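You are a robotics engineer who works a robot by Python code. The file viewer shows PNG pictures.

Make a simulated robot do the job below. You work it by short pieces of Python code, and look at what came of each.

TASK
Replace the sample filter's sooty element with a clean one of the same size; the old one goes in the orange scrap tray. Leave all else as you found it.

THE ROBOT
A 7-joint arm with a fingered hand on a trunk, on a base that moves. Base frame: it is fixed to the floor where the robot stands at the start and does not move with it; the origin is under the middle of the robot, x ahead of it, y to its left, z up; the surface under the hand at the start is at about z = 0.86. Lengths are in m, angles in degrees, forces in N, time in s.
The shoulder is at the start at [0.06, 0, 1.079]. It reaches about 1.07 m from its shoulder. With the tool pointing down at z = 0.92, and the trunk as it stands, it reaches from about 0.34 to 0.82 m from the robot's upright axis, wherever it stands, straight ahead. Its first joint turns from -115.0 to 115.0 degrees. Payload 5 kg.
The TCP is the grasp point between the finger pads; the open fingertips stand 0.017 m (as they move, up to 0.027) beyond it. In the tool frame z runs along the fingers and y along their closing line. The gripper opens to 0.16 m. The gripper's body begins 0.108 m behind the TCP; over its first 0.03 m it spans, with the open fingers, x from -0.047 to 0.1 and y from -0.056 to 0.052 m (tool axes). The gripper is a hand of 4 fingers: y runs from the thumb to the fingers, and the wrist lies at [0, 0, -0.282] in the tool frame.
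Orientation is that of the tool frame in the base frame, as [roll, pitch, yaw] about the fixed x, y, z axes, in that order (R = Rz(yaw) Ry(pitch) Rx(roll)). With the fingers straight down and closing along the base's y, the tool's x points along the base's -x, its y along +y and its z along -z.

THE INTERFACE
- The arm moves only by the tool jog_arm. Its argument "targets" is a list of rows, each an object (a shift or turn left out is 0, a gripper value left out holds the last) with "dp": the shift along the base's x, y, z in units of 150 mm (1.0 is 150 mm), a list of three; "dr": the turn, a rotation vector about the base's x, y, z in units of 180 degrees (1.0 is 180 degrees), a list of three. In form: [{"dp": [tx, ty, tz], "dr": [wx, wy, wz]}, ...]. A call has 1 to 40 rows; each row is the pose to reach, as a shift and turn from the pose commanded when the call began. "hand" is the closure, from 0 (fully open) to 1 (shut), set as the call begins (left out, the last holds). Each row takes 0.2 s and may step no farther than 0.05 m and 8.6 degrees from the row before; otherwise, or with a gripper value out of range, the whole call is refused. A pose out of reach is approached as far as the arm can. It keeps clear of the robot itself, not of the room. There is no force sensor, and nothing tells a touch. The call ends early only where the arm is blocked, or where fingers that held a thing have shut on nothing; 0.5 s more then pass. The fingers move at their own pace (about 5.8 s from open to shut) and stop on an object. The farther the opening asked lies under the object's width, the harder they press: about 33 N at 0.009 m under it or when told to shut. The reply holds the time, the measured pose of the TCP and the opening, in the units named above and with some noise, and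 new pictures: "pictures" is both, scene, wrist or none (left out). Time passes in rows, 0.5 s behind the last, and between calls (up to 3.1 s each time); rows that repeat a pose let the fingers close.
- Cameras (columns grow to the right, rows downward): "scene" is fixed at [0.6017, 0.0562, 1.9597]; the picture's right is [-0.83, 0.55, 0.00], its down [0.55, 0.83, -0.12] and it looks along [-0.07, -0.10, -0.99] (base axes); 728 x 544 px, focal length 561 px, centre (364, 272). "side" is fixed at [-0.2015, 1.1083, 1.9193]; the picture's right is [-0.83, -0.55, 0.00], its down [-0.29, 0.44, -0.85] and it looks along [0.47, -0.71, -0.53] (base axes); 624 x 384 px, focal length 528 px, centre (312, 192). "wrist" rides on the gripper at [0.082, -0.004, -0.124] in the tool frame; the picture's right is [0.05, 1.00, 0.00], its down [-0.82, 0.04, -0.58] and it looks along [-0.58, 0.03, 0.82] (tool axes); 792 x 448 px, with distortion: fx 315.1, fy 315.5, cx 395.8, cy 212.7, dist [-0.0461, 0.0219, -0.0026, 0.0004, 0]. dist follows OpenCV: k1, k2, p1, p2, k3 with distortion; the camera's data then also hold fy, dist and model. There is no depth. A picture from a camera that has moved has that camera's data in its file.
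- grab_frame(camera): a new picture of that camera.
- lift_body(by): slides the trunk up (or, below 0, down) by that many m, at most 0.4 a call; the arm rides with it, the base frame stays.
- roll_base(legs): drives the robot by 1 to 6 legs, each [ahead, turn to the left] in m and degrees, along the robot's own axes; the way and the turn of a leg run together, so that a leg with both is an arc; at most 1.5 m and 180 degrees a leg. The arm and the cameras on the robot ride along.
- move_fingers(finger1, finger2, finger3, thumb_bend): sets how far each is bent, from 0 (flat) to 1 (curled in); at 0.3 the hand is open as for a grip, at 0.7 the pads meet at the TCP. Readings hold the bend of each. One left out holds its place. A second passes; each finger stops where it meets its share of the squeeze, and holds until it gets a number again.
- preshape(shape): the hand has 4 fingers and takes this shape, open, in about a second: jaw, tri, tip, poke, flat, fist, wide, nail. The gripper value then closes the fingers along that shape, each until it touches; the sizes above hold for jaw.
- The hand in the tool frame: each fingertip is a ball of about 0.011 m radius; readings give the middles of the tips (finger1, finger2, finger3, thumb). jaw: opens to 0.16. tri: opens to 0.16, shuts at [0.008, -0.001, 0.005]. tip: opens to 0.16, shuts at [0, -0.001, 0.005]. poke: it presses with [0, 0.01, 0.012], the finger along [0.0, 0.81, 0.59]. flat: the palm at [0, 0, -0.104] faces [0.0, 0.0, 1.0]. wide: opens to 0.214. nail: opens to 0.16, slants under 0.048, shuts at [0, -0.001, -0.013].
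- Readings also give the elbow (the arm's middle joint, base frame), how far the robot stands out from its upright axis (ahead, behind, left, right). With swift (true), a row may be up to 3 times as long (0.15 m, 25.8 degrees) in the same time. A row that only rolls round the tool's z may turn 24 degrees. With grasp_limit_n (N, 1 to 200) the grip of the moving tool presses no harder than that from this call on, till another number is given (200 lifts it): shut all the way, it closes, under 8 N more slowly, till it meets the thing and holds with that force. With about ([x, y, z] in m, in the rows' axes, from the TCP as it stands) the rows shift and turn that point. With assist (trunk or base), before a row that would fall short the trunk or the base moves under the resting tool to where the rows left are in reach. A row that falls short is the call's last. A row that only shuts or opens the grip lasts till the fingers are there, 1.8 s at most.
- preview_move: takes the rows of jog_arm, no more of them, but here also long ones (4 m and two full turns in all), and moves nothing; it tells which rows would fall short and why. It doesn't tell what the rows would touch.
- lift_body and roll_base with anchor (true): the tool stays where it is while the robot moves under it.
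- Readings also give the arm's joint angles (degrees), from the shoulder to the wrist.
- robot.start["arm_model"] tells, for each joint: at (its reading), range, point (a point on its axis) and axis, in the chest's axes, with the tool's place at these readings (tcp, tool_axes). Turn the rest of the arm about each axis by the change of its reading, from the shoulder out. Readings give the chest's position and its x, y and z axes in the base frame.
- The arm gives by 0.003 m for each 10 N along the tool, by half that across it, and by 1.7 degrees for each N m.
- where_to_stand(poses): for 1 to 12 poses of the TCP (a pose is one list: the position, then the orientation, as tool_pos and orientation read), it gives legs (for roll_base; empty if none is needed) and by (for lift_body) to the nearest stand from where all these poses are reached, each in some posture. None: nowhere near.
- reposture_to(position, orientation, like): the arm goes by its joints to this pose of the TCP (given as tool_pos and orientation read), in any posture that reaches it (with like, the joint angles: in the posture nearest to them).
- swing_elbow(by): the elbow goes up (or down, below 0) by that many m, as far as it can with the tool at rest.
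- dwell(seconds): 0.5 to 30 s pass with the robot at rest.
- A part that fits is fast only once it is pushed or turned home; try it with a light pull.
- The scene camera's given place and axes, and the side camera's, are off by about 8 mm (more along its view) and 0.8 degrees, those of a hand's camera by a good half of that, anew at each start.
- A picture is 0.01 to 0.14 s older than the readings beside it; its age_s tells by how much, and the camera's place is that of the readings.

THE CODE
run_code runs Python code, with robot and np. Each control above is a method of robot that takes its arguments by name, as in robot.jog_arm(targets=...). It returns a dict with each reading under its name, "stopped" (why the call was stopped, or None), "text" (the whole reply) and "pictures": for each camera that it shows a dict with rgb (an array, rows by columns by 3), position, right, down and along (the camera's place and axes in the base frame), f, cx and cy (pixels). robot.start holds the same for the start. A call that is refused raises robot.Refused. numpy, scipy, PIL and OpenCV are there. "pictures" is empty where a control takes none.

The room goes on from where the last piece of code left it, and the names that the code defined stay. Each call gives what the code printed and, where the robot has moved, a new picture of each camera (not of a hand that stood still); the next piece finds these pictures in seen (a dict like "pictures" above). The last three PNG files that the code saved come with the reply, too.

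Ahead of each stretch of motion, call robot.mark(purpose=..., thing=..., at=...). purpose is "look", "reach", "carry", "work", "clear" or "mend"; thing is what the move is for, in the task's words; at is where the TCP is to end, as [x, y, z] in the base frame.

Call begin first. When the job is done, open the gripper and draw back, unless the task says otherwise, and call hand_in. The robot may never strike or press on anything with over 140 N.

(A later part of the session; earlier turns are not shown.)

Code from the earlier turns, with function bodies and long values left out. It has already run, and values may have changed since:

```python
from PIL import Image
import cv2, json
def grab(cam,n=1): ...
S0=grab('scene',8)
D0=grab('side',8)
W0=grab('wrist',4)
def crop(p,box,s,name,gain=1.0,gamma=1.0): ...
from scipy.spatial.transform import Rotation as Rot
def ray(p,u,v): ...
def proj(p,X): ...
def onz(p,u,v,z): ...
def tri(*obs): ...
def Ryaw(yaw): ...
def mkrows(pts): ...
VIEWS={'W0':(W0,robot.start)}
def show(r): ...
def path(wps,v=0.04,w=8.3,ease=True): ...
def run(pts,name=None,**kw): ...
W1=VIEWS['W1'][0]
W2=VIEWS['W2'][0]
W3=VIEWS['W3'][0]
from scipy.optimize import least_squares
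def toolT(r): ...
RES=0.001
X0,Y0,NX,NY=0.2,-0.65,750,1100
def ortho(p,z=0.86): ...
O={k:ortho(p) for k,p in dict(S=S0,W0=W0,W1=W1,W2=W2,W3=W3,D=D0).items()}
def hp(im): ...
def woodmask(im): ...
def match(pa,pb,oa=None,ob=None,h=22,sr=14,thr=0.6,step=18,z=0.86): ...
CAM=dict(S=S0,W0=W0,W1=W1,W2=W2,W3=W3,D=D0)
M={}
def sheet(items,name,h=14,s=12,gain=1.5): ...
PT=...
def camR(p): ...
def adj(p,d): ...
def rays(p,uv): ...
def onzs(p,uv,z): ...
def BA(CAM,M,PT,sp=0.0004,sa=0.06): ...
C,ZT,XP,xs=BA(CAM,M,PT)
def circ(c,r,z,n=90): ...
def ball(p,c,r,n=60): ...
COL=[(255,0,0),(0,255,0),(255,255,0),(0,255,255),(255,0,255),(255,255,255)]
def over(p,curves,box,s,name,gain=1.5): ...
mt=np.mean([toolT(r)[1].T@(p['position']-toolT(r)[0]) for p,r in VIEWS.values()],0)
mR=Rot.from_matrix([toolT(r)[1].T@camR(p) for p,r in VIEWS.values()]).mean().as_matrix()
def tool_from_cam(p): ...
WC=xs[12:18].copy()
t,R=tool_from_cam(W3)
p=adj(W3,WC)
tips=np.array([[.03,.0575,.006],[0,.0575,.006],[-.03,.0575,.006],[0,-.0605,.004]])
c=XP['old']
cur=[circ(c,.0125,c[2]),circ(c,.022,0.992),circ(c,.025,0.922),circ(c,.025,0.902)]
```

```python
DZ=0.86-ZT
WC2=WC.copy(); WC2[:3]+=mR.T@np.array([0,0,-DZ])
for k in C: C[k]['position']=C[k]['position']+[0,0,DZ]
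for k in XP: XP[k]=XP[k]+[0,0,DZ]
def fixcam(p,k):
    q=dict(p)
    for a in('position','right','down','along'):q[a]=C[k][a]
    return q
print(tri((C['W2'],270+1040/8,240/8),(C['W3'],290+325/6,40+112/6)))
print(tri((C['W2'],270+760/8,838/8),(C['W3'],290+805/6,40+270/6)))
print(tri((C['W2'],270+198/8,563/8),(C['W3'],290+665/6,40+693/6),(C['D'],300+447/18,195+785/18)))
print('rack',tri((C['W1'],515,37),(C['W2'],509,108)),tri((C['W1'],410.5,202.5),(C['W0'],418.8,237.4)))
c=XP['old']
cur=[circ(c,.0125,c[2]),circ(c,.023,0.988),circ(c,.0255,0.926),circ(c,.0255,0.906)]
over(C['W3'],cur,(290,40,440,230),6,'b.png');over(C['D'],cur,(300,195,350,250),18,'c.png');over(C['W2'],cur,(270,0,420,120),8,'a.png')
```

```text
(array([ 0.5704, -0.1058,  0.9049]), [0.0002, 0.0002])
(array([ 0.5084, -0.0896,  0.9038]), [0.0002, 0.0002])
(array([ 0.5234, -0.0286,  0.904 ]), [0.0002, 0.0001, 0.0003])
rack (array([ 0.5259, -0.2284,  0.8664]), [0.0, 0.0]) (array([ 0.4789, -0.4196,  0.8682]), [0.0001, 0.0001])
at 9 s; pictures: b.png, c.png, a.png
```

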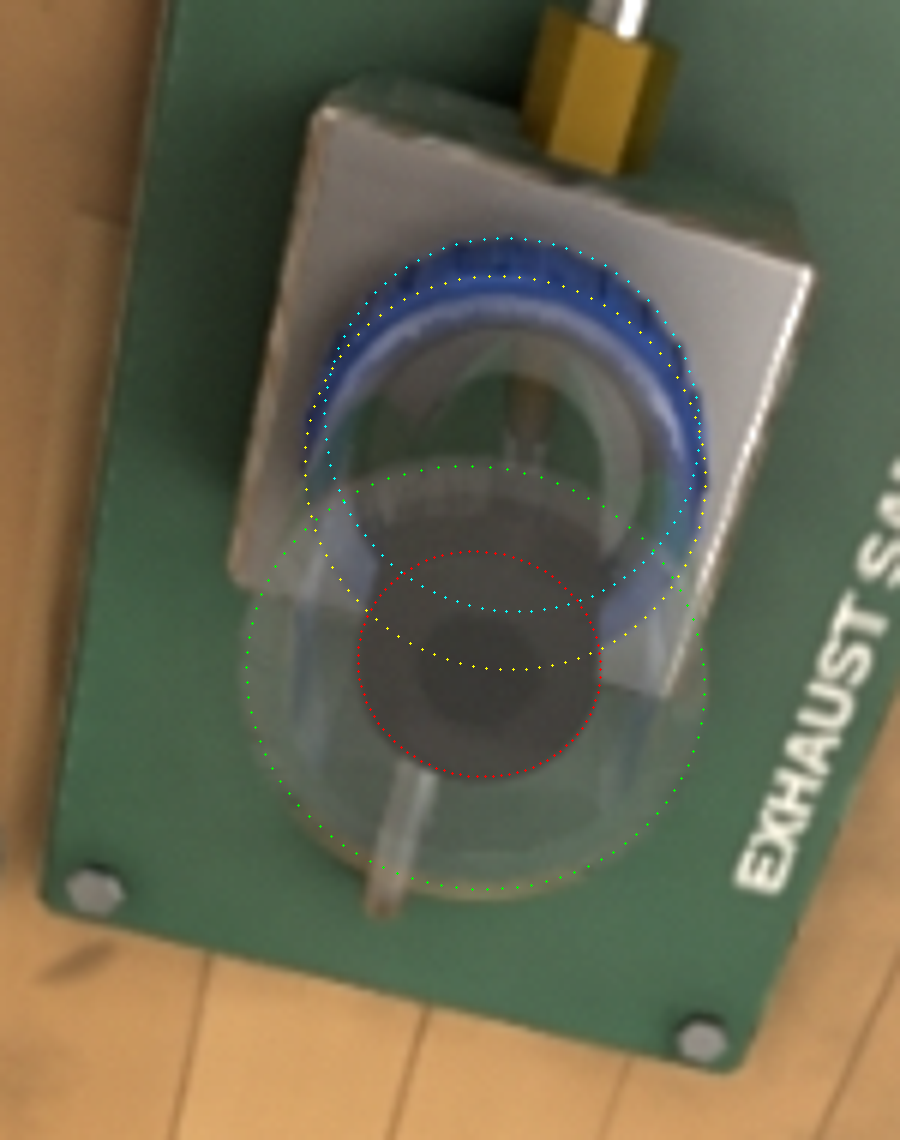

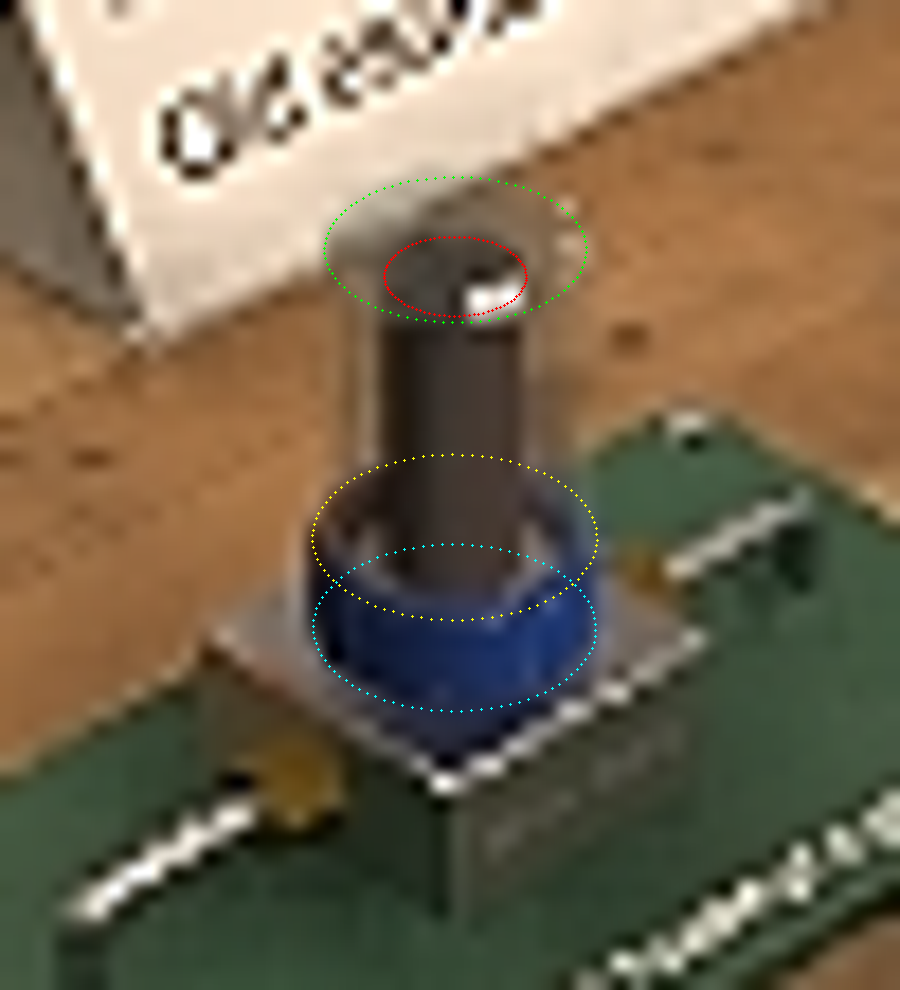

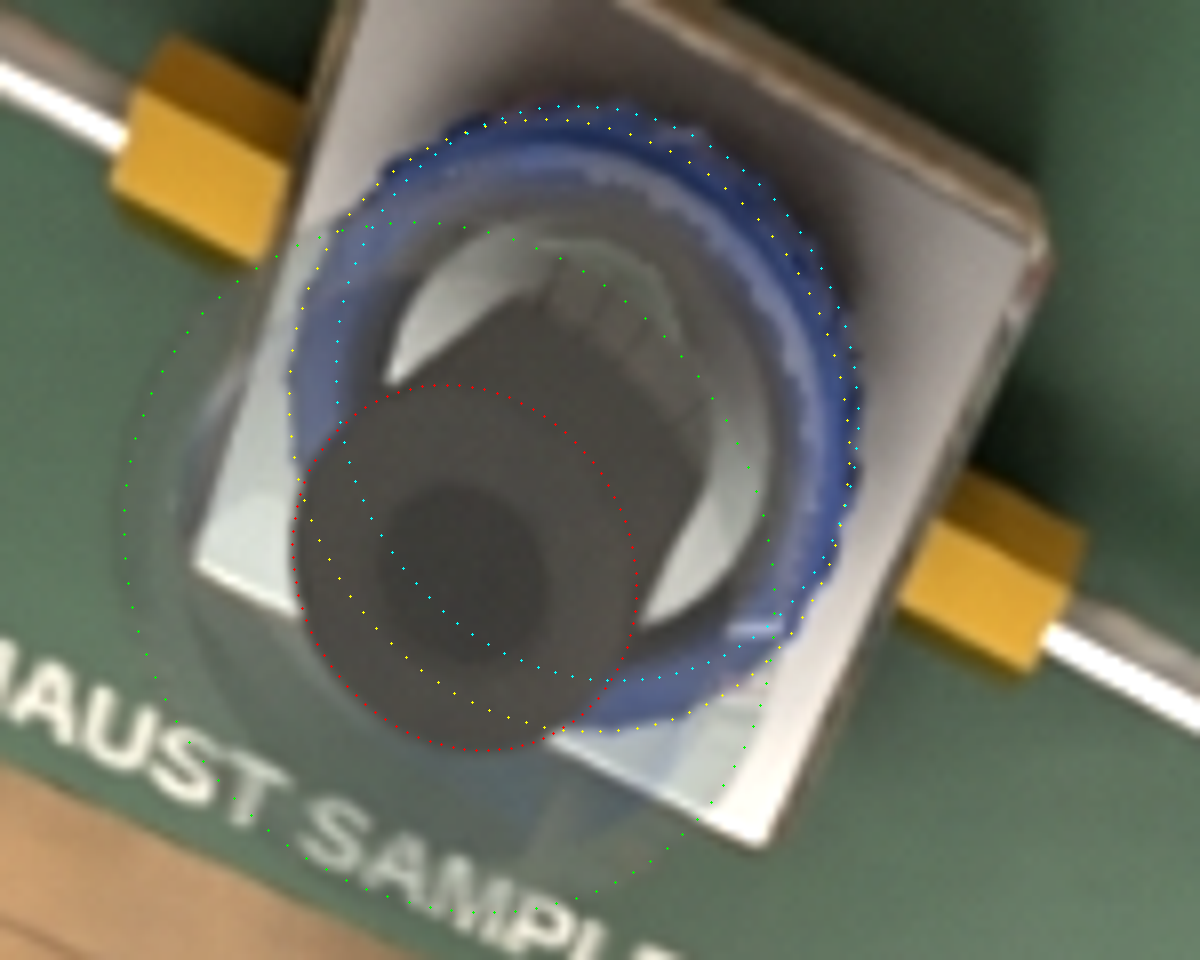

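```python
AX=np.array([0.5466,-0.0670])
robot.mark(purpose='reach',thing='filter bowl',at=[*AX,0.928])
r=run(path([[*AX,1.01,-94],[*AX,0.9285,-100]],v=0.025),'W4',hand=0.53)
if r['stopped'] is None:
    r=run([[*AX,0.9285,-100]],'W5',hand=1.0)
print(r['text'])
crop(VIEWS['W4'][0],(200,60,600,400),3,'a.png',1.5)
crop(VIEWS['W5'][0],(200,60,600,400),3,'b.png',1.5)
crop(grab('side',4),(280,170,380,260),10,'c.png',1.5)
```

```text
{'stopped': None, 'time': 10.3, 'tool_pos': [0.5459, -0.0658, 0.9285], 'orientation': [-179.9, 0.1, -100.0], 'opening': 0.0749, 'bend': [0.51, 0.51, 0.51, 0.51], 'joint angles': [21.8, 19.8, 16.5, 110.8, -23.0, 58.9, 172.4]}
  tips [[0.03, 0.0482, 0.0055], [0.0001, 0.0475, 0.0061], [-0.0301, 0.0479, 0.006], [-0.0005, -0.0502, 0.004]] chest [-0.0, -0.0004, 1.0787] cmd {'p': array([ 0.5466, -0.067 ,  0.9285]), 'yaw': -100.0}
{'stopped': None, 'time': 13.6, 'tool_pos': [0.5466, -0.0652, 0.9279], 'orientation': [180.0, -0.1, -99.7], 'opening': 0.0337, 'bend': [0.68, 0.59, 0.7, 0.59], 'joint angles': [21.8, 19.9, 16.5, 110.7, -23.1, 59.0, 172.4]}
  tips [[0.0299, 0.0148, 0.0051], [0.0006, 0.0338, 0.006], [-0.0298, 0.0114, 0.005], [-0.0001, -0.0337, 0.0037]] chest [0.0005, -0.0003, 1.0787] cmd {'p': array([ 0.5466, -0.067 ,  0.9285]), 'yaw': -100.0}
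time: 13.6
tool_pos: [0.5466, -0.0652, 0.9279]
orientation: [180.0, -0.1, -99.7]
opening: 0.0337
shape: jaw
bend: [0.68, 0.59, 0.7, 0.59]
fingertips: [[0.0299, 0.0148, 0.0051], [0.0006, 0.0338, 0.006], [-0.0298, 0.0114, 0.005], [-0.0001, -0.0337, 0.0037]]
joint angles: [21.8, 19.9, 16.5, 110.7, -23.1, 59.0, 172.4]
elbow: [0.2189, -0.0521, 1.4316]
joints allow a turn about the tool's z of: [0.0, -360.0]
trunk travel left (down, up): [-0.688, 0.302]
robot x, y, heading: [-0.0013, 0.0008, 0.0]
stands out: [0.634, 0.302, 0.345, 0.345]
chest position: [0.0005, -0.0003, 1.0787]
chest axes: [[1.0, 0.0, -0.0003], [0.0, 1.0, 0.0], [0.0003, 0.0, 1.0]]
at 14 s; pictures: scene, wrist, side, a.png, b.png, c.png
```

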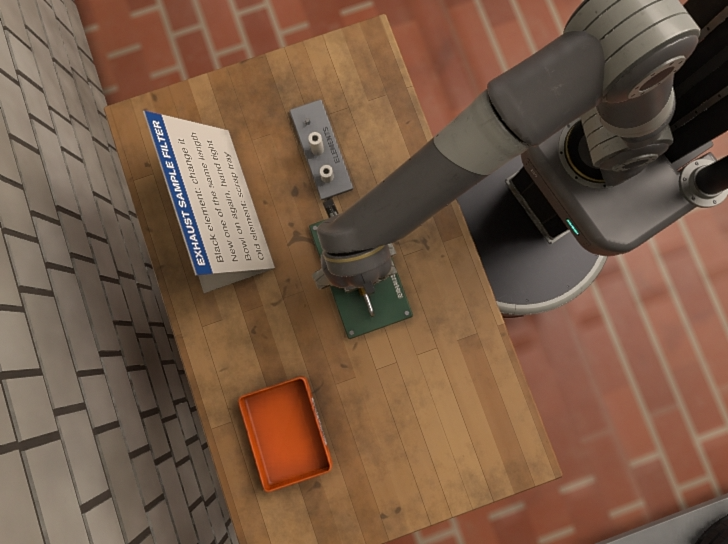

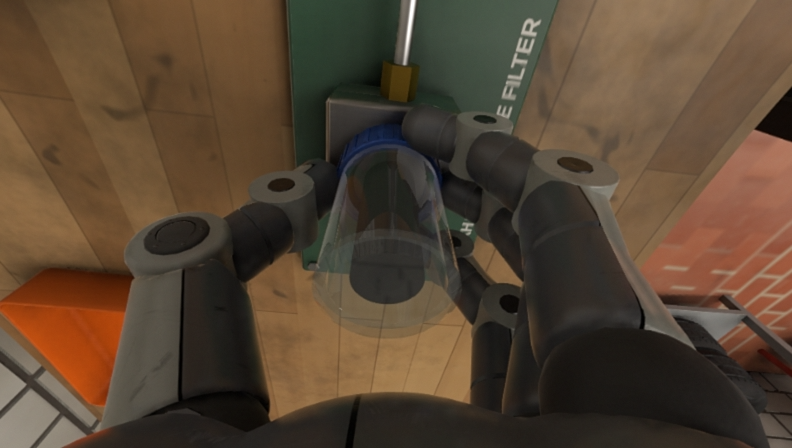

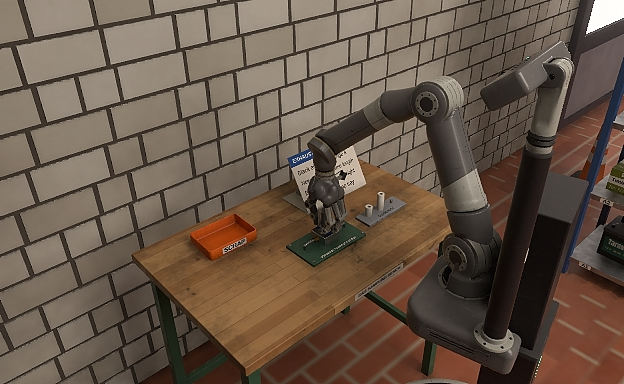

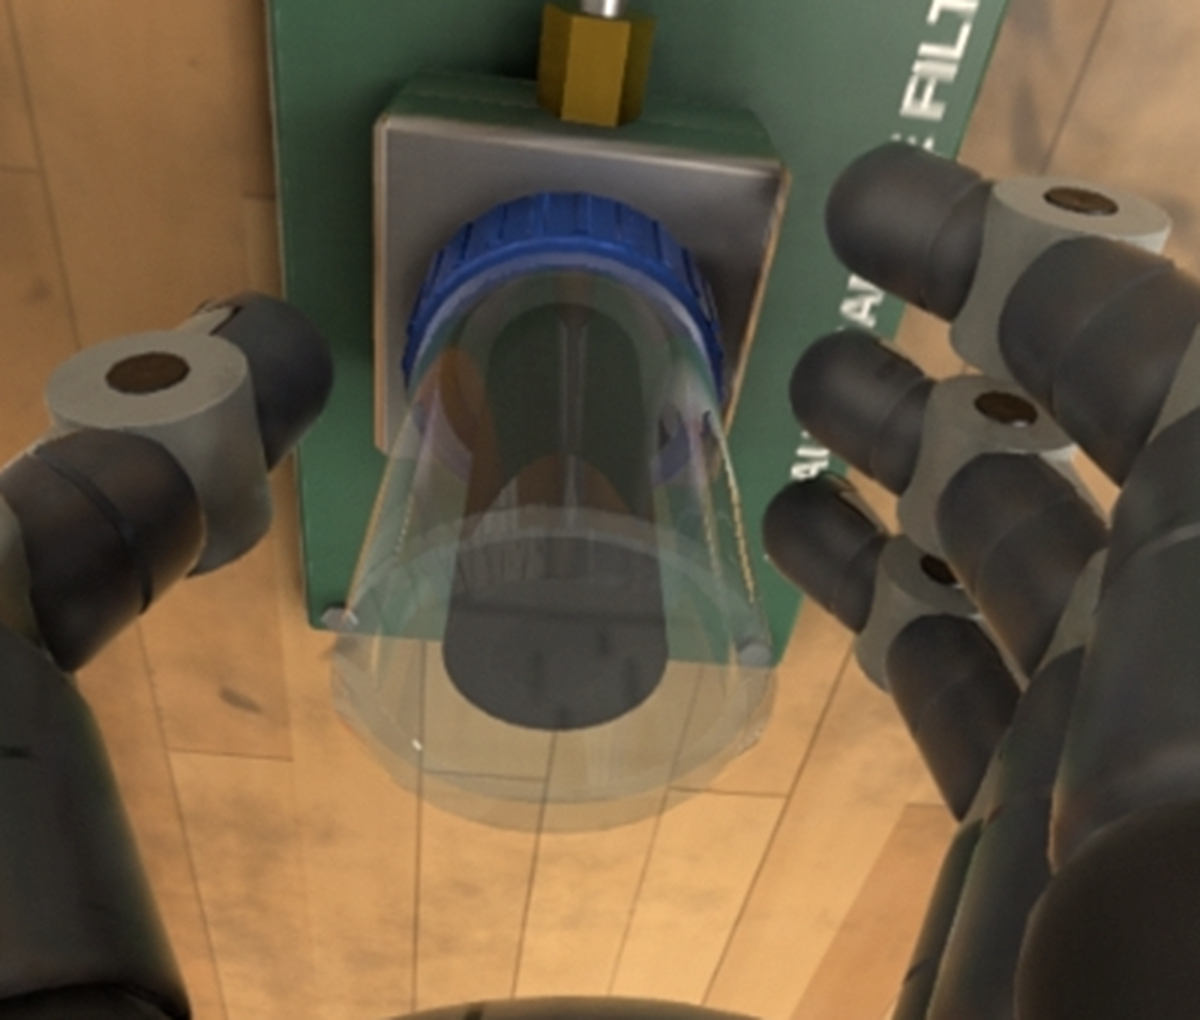

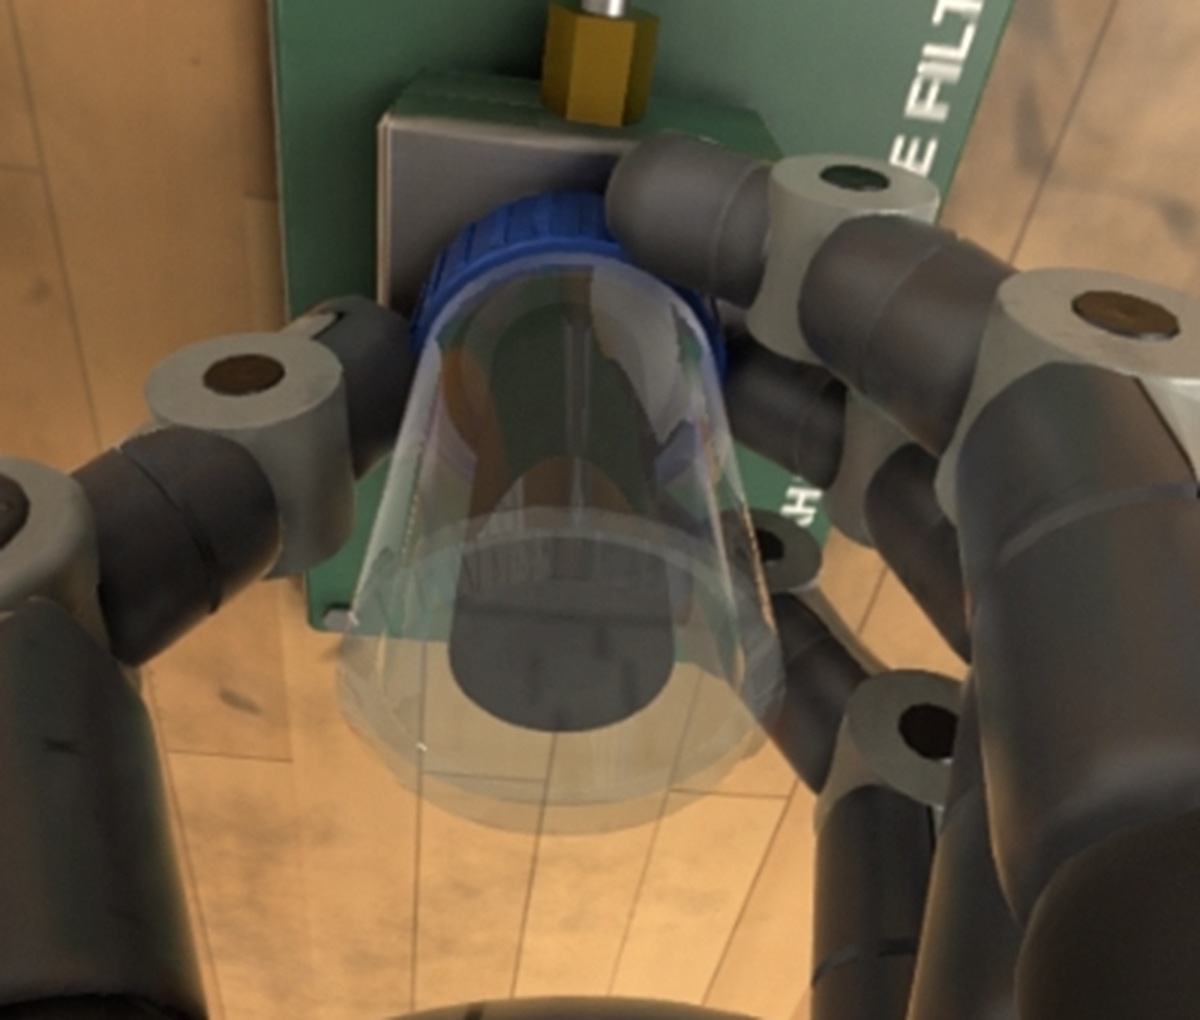

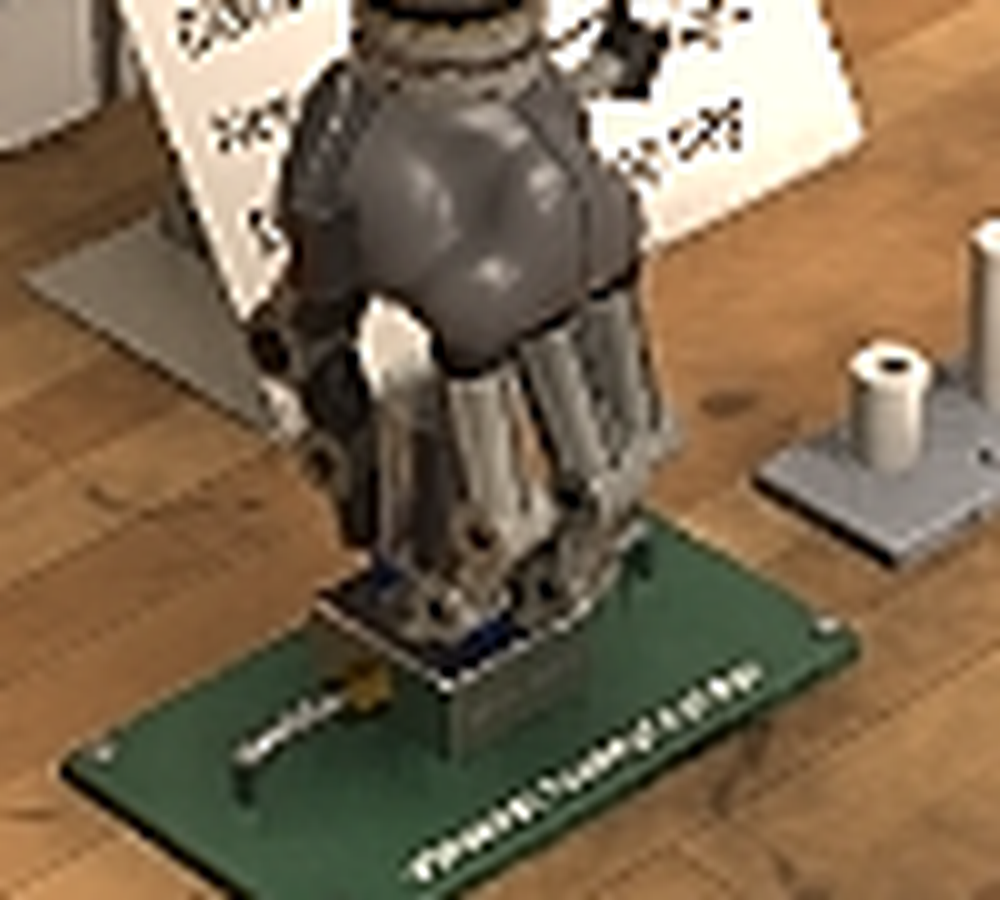

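```python
OS=ortho(C['S'])
def locate(p,verbose=True):
    q=adj(p,WC2)
    m=match(C['S'],q,OS,None,h=16,sr=6,thr=0.6,step=12)
    if len(m)<8:
        print('few matches');return q
    X=onzs(C['S'],m[:,:2],0.86)
    def res(d):
        e=(onzs(adj(q,d),m[:,2:],0.86)-X)[:,:2].ravel()/0.0004
        return np.r_[np.sign(e)*np.sqrt(np.log1p(e*e)),d[:3]/0.0008,d[3:]/np.radians(0.15)]
    s=least_squares(res,np.zeros(6),x_scale=0.001);q2=adj(q,s.x)
    t,R=tool_true(q2)
    if verbose:print(len(m),'tool',t,Rot.from_matrix(R).as_euler('xyz',degrees=True))
    return q2
mt2=mt+mR@WC2[:3]; mR2=mR@Rot.from_rotvec(WC2[3:]).as_matrix()
def tool_true(q):
    R=camR(q)@mR2.T;return q['position']-R@mt2,R
L={k:locate(VIEWS[k][0]) for k in VIEWS}
```

```text
411 tool [ 0.281  -0.4663  1.076 ] [179.9715   0.038  179.973 ]
354 tool [ 0.4289 -0.2991  1.0551] [-179.877     0.0221  100.0439]
329 tool [ 0.515  -0.1106  1.0505] [179.8622   0.2539  10.033 ]
348 tool [ 0.5345 -0.0696  1.0347] [179.7475   0.0062 -90.1355]
206 tool [ 0.5463 -0.0659  0.9275] [-179.9987    0.0093  -99.914 ]
193 tool [ 0.547  -0.0659  0.927 ] [179.9306  -0.0632 -99.7428]
at 14 s; pictures: none, as the robot has not moved
```

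```python
AXC=AX+[0,-0.0005]
robot.mark(purpose='work',thing='filter bowl (unscrew)',at=[*AX,0.932])
r=run(path([[*AXC,0.9298,-10]]),'W6')
L['W6']=locate(VIEWS['W6'][0])
crop(VIEWS['W6'][0],(200,60,600,400),3,'a.png',1.5)
```

```text
{'stopped': None, 'time': 16.4, 'tool_pos': [0.5469, -0.0653, 0.9285], 'orientation': [179.7, 0.3, -9.7], 'opening': 0.0326, 'bend': [0.69, 0.58, 0.7, 0.59], 'joint angles': [33.9, 21.8, 31.1, 110.6, -30.7, 60.5, 87.9]}
  tips [[0.0308, 0.0139, 0.0044], [0.0006, 0.0338, 0.006], [-0.0304, 0.0113, 0.0051], [-0.0001, -0.0337, 0.0037]] chest [0.0004, -0.0001, 1.0787] cmd {'p': array([ 0.5466, -0.0675,  0.9298]), 'yaw': -10.0}
code7:17: RuntimeWarning: overflow encountered in cast
  return cv2.remap(p['rgb'],(u-0.5).reshape(gx.shape).astype(np.float32),(v-0.5).reshape(gx.shape).astype(np.float32),cv2.INTER_CUBIC)
63 tool [ 0.5459 -0.0662  0.9276] [179.7266   0.3541  -9.7506]
at 16 s; pictures: scene, wrist, side, a.png
```

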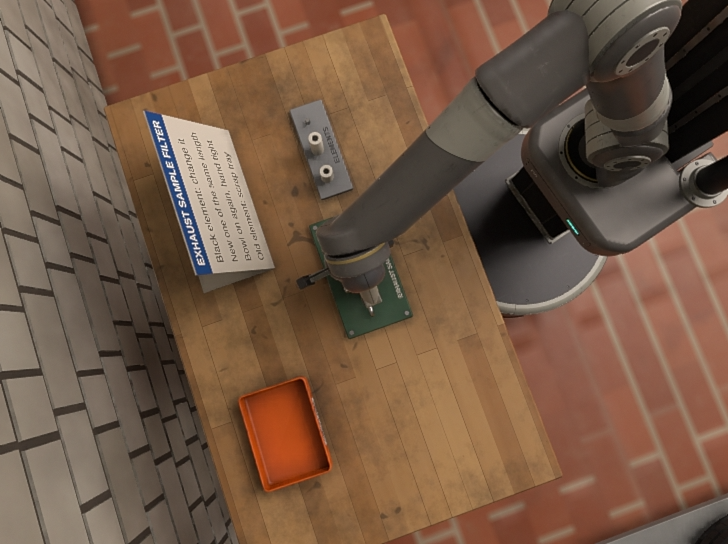

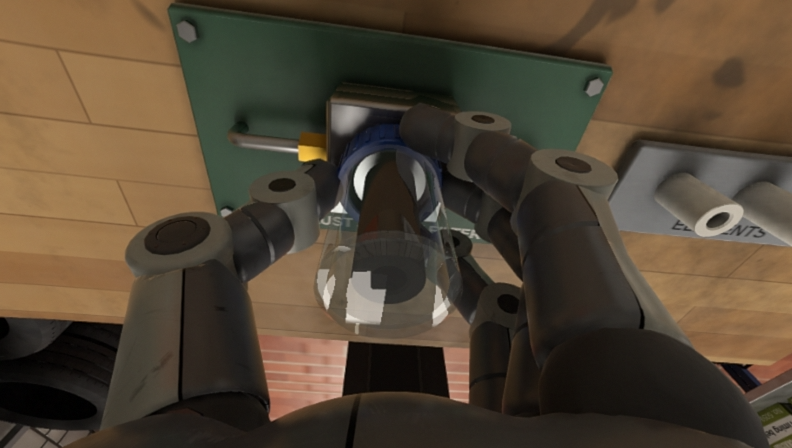

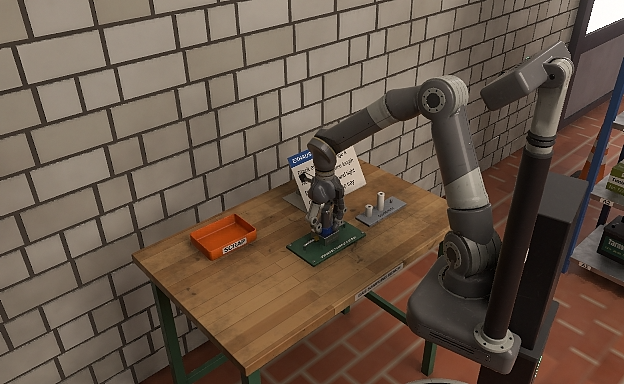

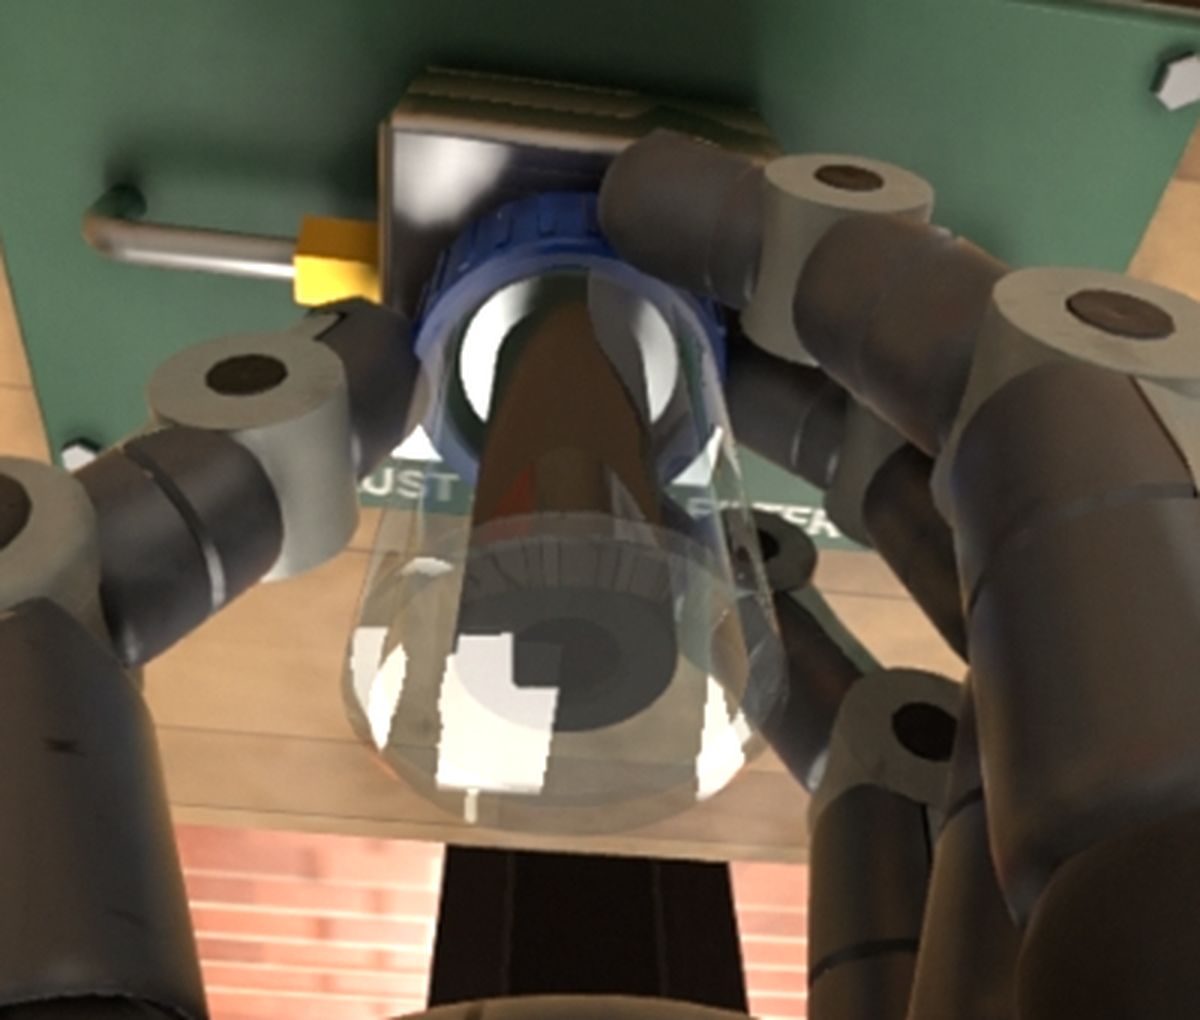

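```python
import warnings; warnings.filterwarnings('ignore')
robot.mark(purpose='work',thing='filter bowl (unscrew)',at=[*AX,0.933])
try:
    r=run(path([[*AXC,0.9335,255]],w=16),'W7')
except robot.Refused as e:
    print('refused',e); r=run(path([[*AXC,0.9335,255]]),'W7')
print(r['text'])
L['W7']=locate(VIEWS['W7'][0])
crop(VIEWS['W7'][0],(200,60,600,400),3,'a.png',1.5)
```

```text
{'stopped': None, 'time': 20.3, 'tool_pos': [0.5468, -0.0669, 0.9295], 'orientation': [180.0, 0.5, -104.8], 'opening': 0.0324, 'bend': [0.69, 0.58, 0.7, 0.59], 'joint angles': [64.0, 43.2, 75.0, 110.7, -68.0, 76.2, -156.6]}
  tips [[0.0302, 0.0139, 0.0059], [0.0006, 0.0338, 0.006], [-0.0298, 0.012, 0.0058], [0.0004, -0.0332, 0.0037]] chest [0.0008, -0.0022, 1.0795] cmd {'p': array([ 0.5466, -0.0675,  0.9335]), 'yaw': 255.0}
time: 20.3
tool_pos: [0.5468, -0.0669, 0.9295]
orientation: [180.0, 0.5, -104.8]
opening: 0.0324
shape: jaw
bend: [0.69, 0.58, 0.7, 0.59]
fingertips: [[0.0302, 0.0139, 0.0059], [0.0006, 0.0338, 0.006], [-0.0298, 0.012, 0.0058], [0.0004, -0.0332, 0.0037]]
joint angles: [64.0, 43.2, 75.0, 110.7, -68.0, 76.2, -156.6]
elbow: [0.2122, -0.2258, 1.3539]
joints allow a turn about the tool's z of: [360.0, -20.0]
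trunk travel left (down, up): [-0.688, 0.302]
robot x, y, heading: [-0.0013, 0.0008, 0.0]
stands out: [0.634, 0.302, 0.345, 0.345]
chest position: [0.0008, -0.0022, 1.0795]
chest axes: [[1.0, 0.0001, -0.0009], [-0.0001, 1.0, 0.0001], [0.0009, -0.0001, 1.0]]
225 tool [ 0.5474 -0.0661  0.9292] [ 179.9335    0.4252 -104.9752]
at 20 s; pictures: scene, wrist, side, a.png
```

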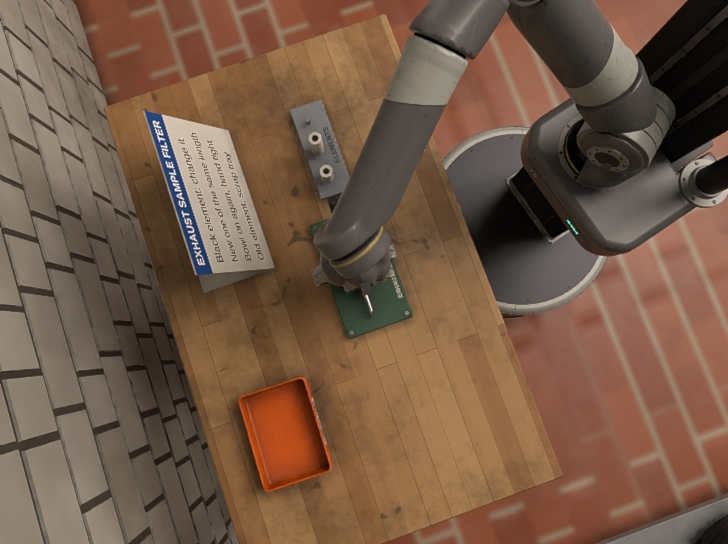

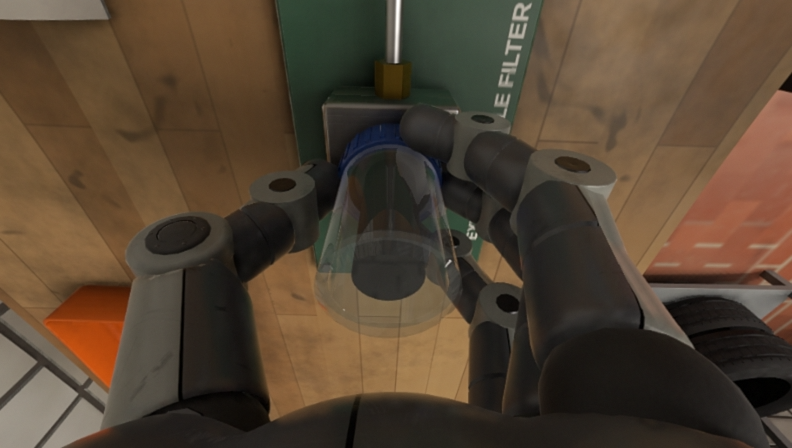

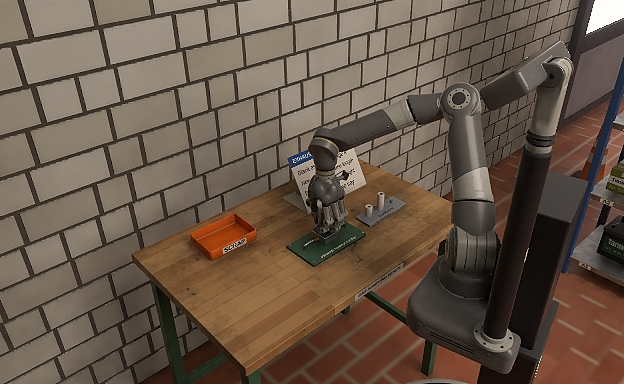

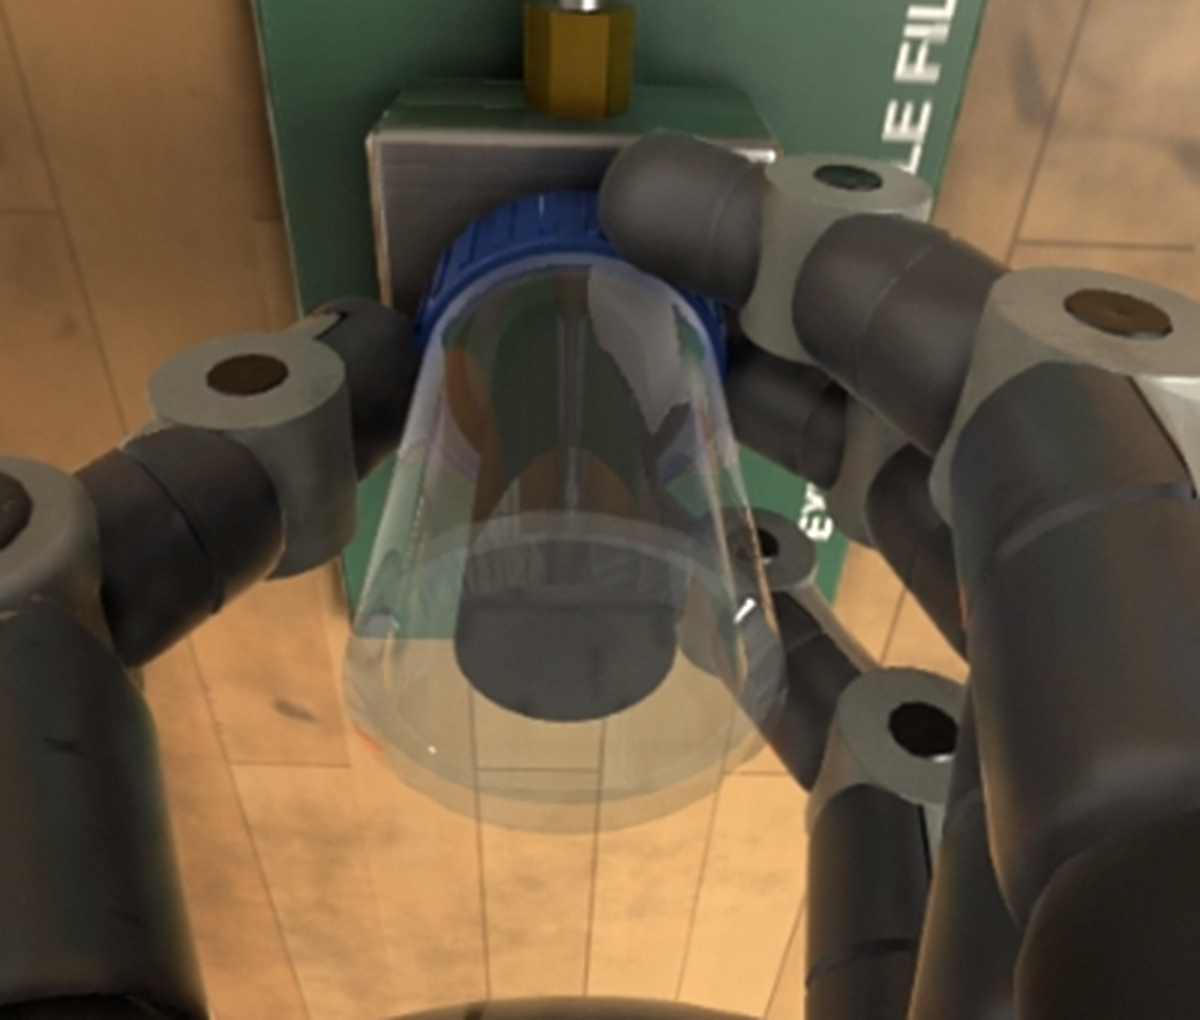

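```python
robot.mark(purpose='work',thing='filter bowl (regrip and unscrew)',at=[*AX,0.931])
r=run([[*AXC,0.9305,255]]*2,hand=0.6)
if r['opening']<0.058:
    r=run([[*AXC,0.9305,255]],hand=0.6)
assert r['opening']>0.058
r=run(path([[*AXC,0.9305,-95]],w=23),'W8')
assert r['stopped'] is None
L['W8']=locate(VIEWS['W8'][0])
r=run([[*AXC,0.9305,-95]],'W9',hand=1.0)
L['W9']=locate(VIEWS['W9'][0])
r=run(path([[*AXC,0.9345,100]],w=16),'W10')
L['W10']=locate(VIEWS['W10'][0])
crop(VIEWS['W10'][0],(200,60,600,400),3,'a.png',1.5)
```

```text
{'stopped': None, 'time': 21.1, 'tool_pos': [0.5481, -0.0673, 0.9299], 'orientation': [180.0, -0.1, -104.8], 'opening': 0.0398, 'bend': [0.67, 0.56, 0.68, 0.57], 'joint angles': [63.4, 43.1, 74.5, 110.3, -68.2, 76.5, -156.7]}
  tips [[0.03, 0.0182, 0.0063], [0.0007, 0.0387, 0.0066], [-0.0306, 0.0137, 0.0055], [0.0002, -0.0378, 0.0041]] chest [0.0003, -0.002, 1.0796] cmd {'p': array([ 0.5466, -0.0675,  0.9305]), 'yaw': 255.0}
{'stopped': None, 'time': 21.8, 'tool_pos': [0.5467, -0.0683, 0.9316], 'orientation': [179.9, -0.1, -104.9], 'opening': 0.0648, 'bend': [0.54, 0.54, 0.54, 0.54], 'joint angles': [63.5, 43.0, 74.5, 110.4, -68.1, 76.7, -156.7]}
  tips [[0.0298, 0.0429, 0.0061], [-0.001, 0.0435, 0.0057], [-0.0299, 0.0432, 0.0061], [0.0004, -0.0452, 0.004]] chest [-0.0016, -0.0008, 1.0795] cmd {'p': array([ 0.5466, -0.0675,  0.9305]), 'yaw': 255.0}
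{'stopped': None, 'time': 25.7, 'tool_pos': [0.5471, -0.0682, 0.9319], 'orientation': [-179.8, 0.2, -95.0], 'opening': 0.0647, 'bend': [0.54, 0.54, 0.54, 0.54], 'joint angles': [21.7, 19.5, 16.1, 110.7, -22.5, 59.1, 167.0]}
  tips [[0.0299, 0.0421, 0.0065], [-0.001, 0.0435, 0.0057], [-0.0306, 0.042, 0.0066], [0.0004, -0.0452, 0.004]] chest [-0.0015, -0.0009, 1.0799] cmd {'p': array([ 0.5466, -0.0675,  0.9305]), 'yaw': -95.0}
188 tool [ 0.5469 -0.0671  0.9307] [-179.8864    0.2251  -95.0964]
{'stopped': None, 'time': 29.1, 'tool_pos': [0.5467, -0.0684, 0.9315], 'orientation': [179.9, 0.1, -95.2], 'opening': 0.0312, 'bend': [0.7, 0.59, 0.68, 0.59], 'joint angles': [21.7, 19.6, 16.0, 110.5, -22.6, 59.4, 166.9]}
  tips [[0.03, 0.0113, 0.0073], [-0.0004, 0.0335, 0.006], [-0.0303, 0.0147, 0.0063], [-0.001, -0.0342, 0.0042]] chest [-0.0016, -0.0008, 1.0799] cmd {'p': array([ 0.5466, -0.0675,  0.9305]), 'yaw': -95.0}
166 tool [ 0.5465 -0.0673  0.9303] [179.9218   0.2126 -95.1314]
{'stopped': None, 'time': 32.3, 'tool_pos': [0.547, -0.0662, 0.9309], 'orientation': [179.6, 0.2, 100.0], 'opening': 0.0309, 'bend': [0.7, 0.59, 0.68, 0.59], 'joint angles': [51.0, 27.3, 52.6, 111.0, -43.9, 63.7, -12.7]}
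  tips [[0.03, 0.0113, 0.0073], [-0.0004, 0.0335, 0.006], [-0.0297, 0.0143, 0.0063], [-0.001, -0.0342, 0.0042]] chest [-0.0014, -0.0008, 1.0796] cmd {'p': array([ 0.5466, -0.0675,  0.9345]), 'yaw': 100.0}
198 tool [ 0.5468 -0.0664  0.9312] [179.7548   0.0766  99.5822]
at 32 s; pictures: scene, wrist, side, a.png
```

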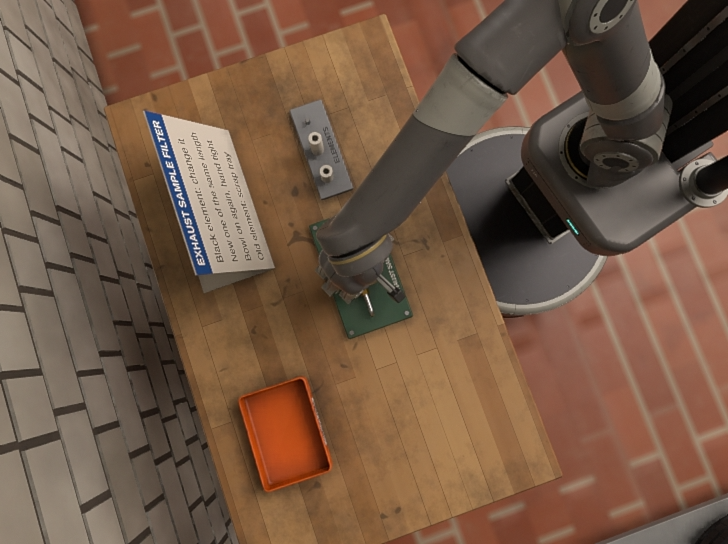

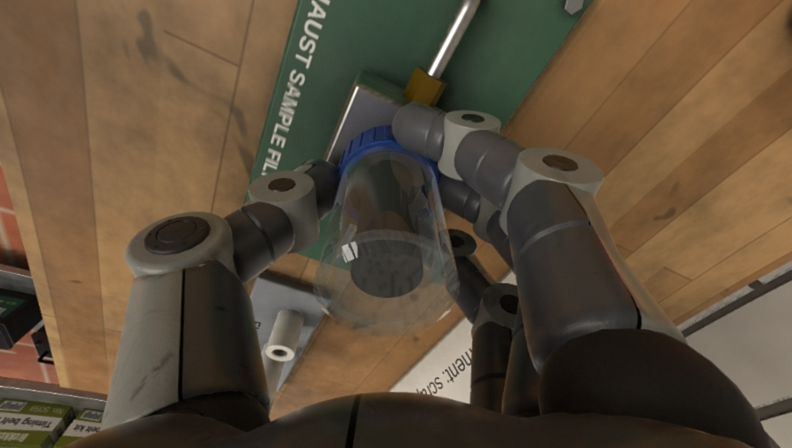

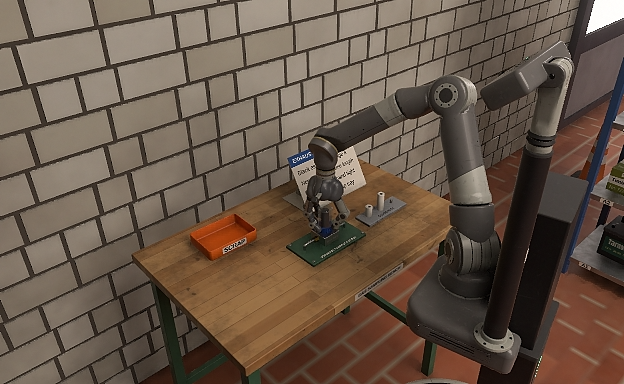

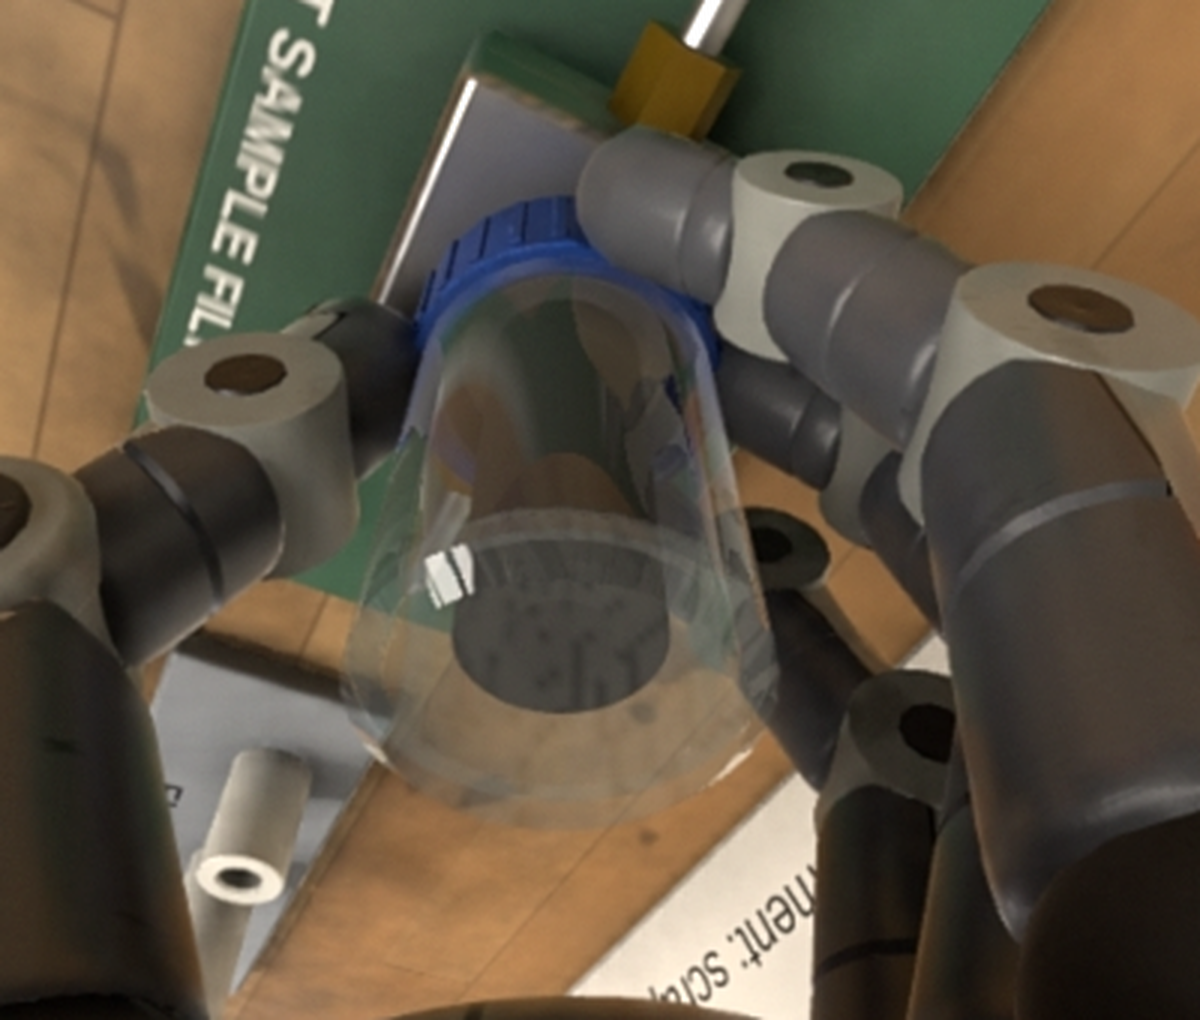

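```python
robot.mark(purpose='work',thing='filter bowl (unscrew)',at=[*AX,0.935])
r=run(path([[*AXC,0.9355,268]],w=16),'W11')
print(r['text'])
L['W11']=locate(VIEWS['W11'][0])
crop(VIEWS['W11'][0],(200,60,600,400),3,'a.png',1.5)
```

```text
{'stopped': None, 'time': 35.0, 'tool_pos': [0.5465, -0.0679, 0.9324], 'orientation': [179.8, -0.2, -91.8], 'opening': 0.0309, 'bend': [0.7, 0.59, 0.68, 0.59], 'joint angles': [64.2, 44.0, 76.0, 110.4, -69.7, 78.1, -169.4]}
  tips [[0.03, 0.0113, 0.0073], [-0.0004, 0.0335, 0.006], [-0.0297, 0.0143, 0.0063], [-0.001, -0.0342, 0.0042]] chest [-0.0011, -0.0008, 1.0795] cmd {'p': array([ 0.5466, -0.0675,  0.9355]), 'yaw': 268.0}
time: 35.0
tool_pos: [0.5465, -0.0679, 0.9324]
orientation: [179.8, -0.2, -91.8]
opening: 0.0309
shape: jaw
bend: [0.7, 0.59, 0.68, 0.59]
fingertips: [[0.03, 0.0113, 0.0073], [-0.0004, 0.0335, 0.006], [-0.0297, 0.0143, 0.0063], [-0.001, -0.0342, 0.0042]]
joint angles: [64.2, 44.0, 76.0, 110.4, -69.7, 78.1, -169.4]
elbow: [0.2143, -0.2325, 1.3503]
joints allow a turn about the tool's z of: [360.0, 0.0]
trunk travel left (down, up): [-0.688, 0.302]
robot x, y, heading: [-0.0013, 0.0008, 0.0]
stands out: [0.633, 0.302, 0.345, 0.345]
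chest position: [-0.0011, -0.0008, 1.0795]
chest axes: [[1.0, 0.0, -0.0006], [0.0, 1.0, 0.0], [0.0006, 0.0, 1.0]]
138 tool [ 0.5464 -0.0672  0.9319] [179.8121  -0.0781 -91.9618]
at 35 s; pictures: scene, wrist, side, a.png
```

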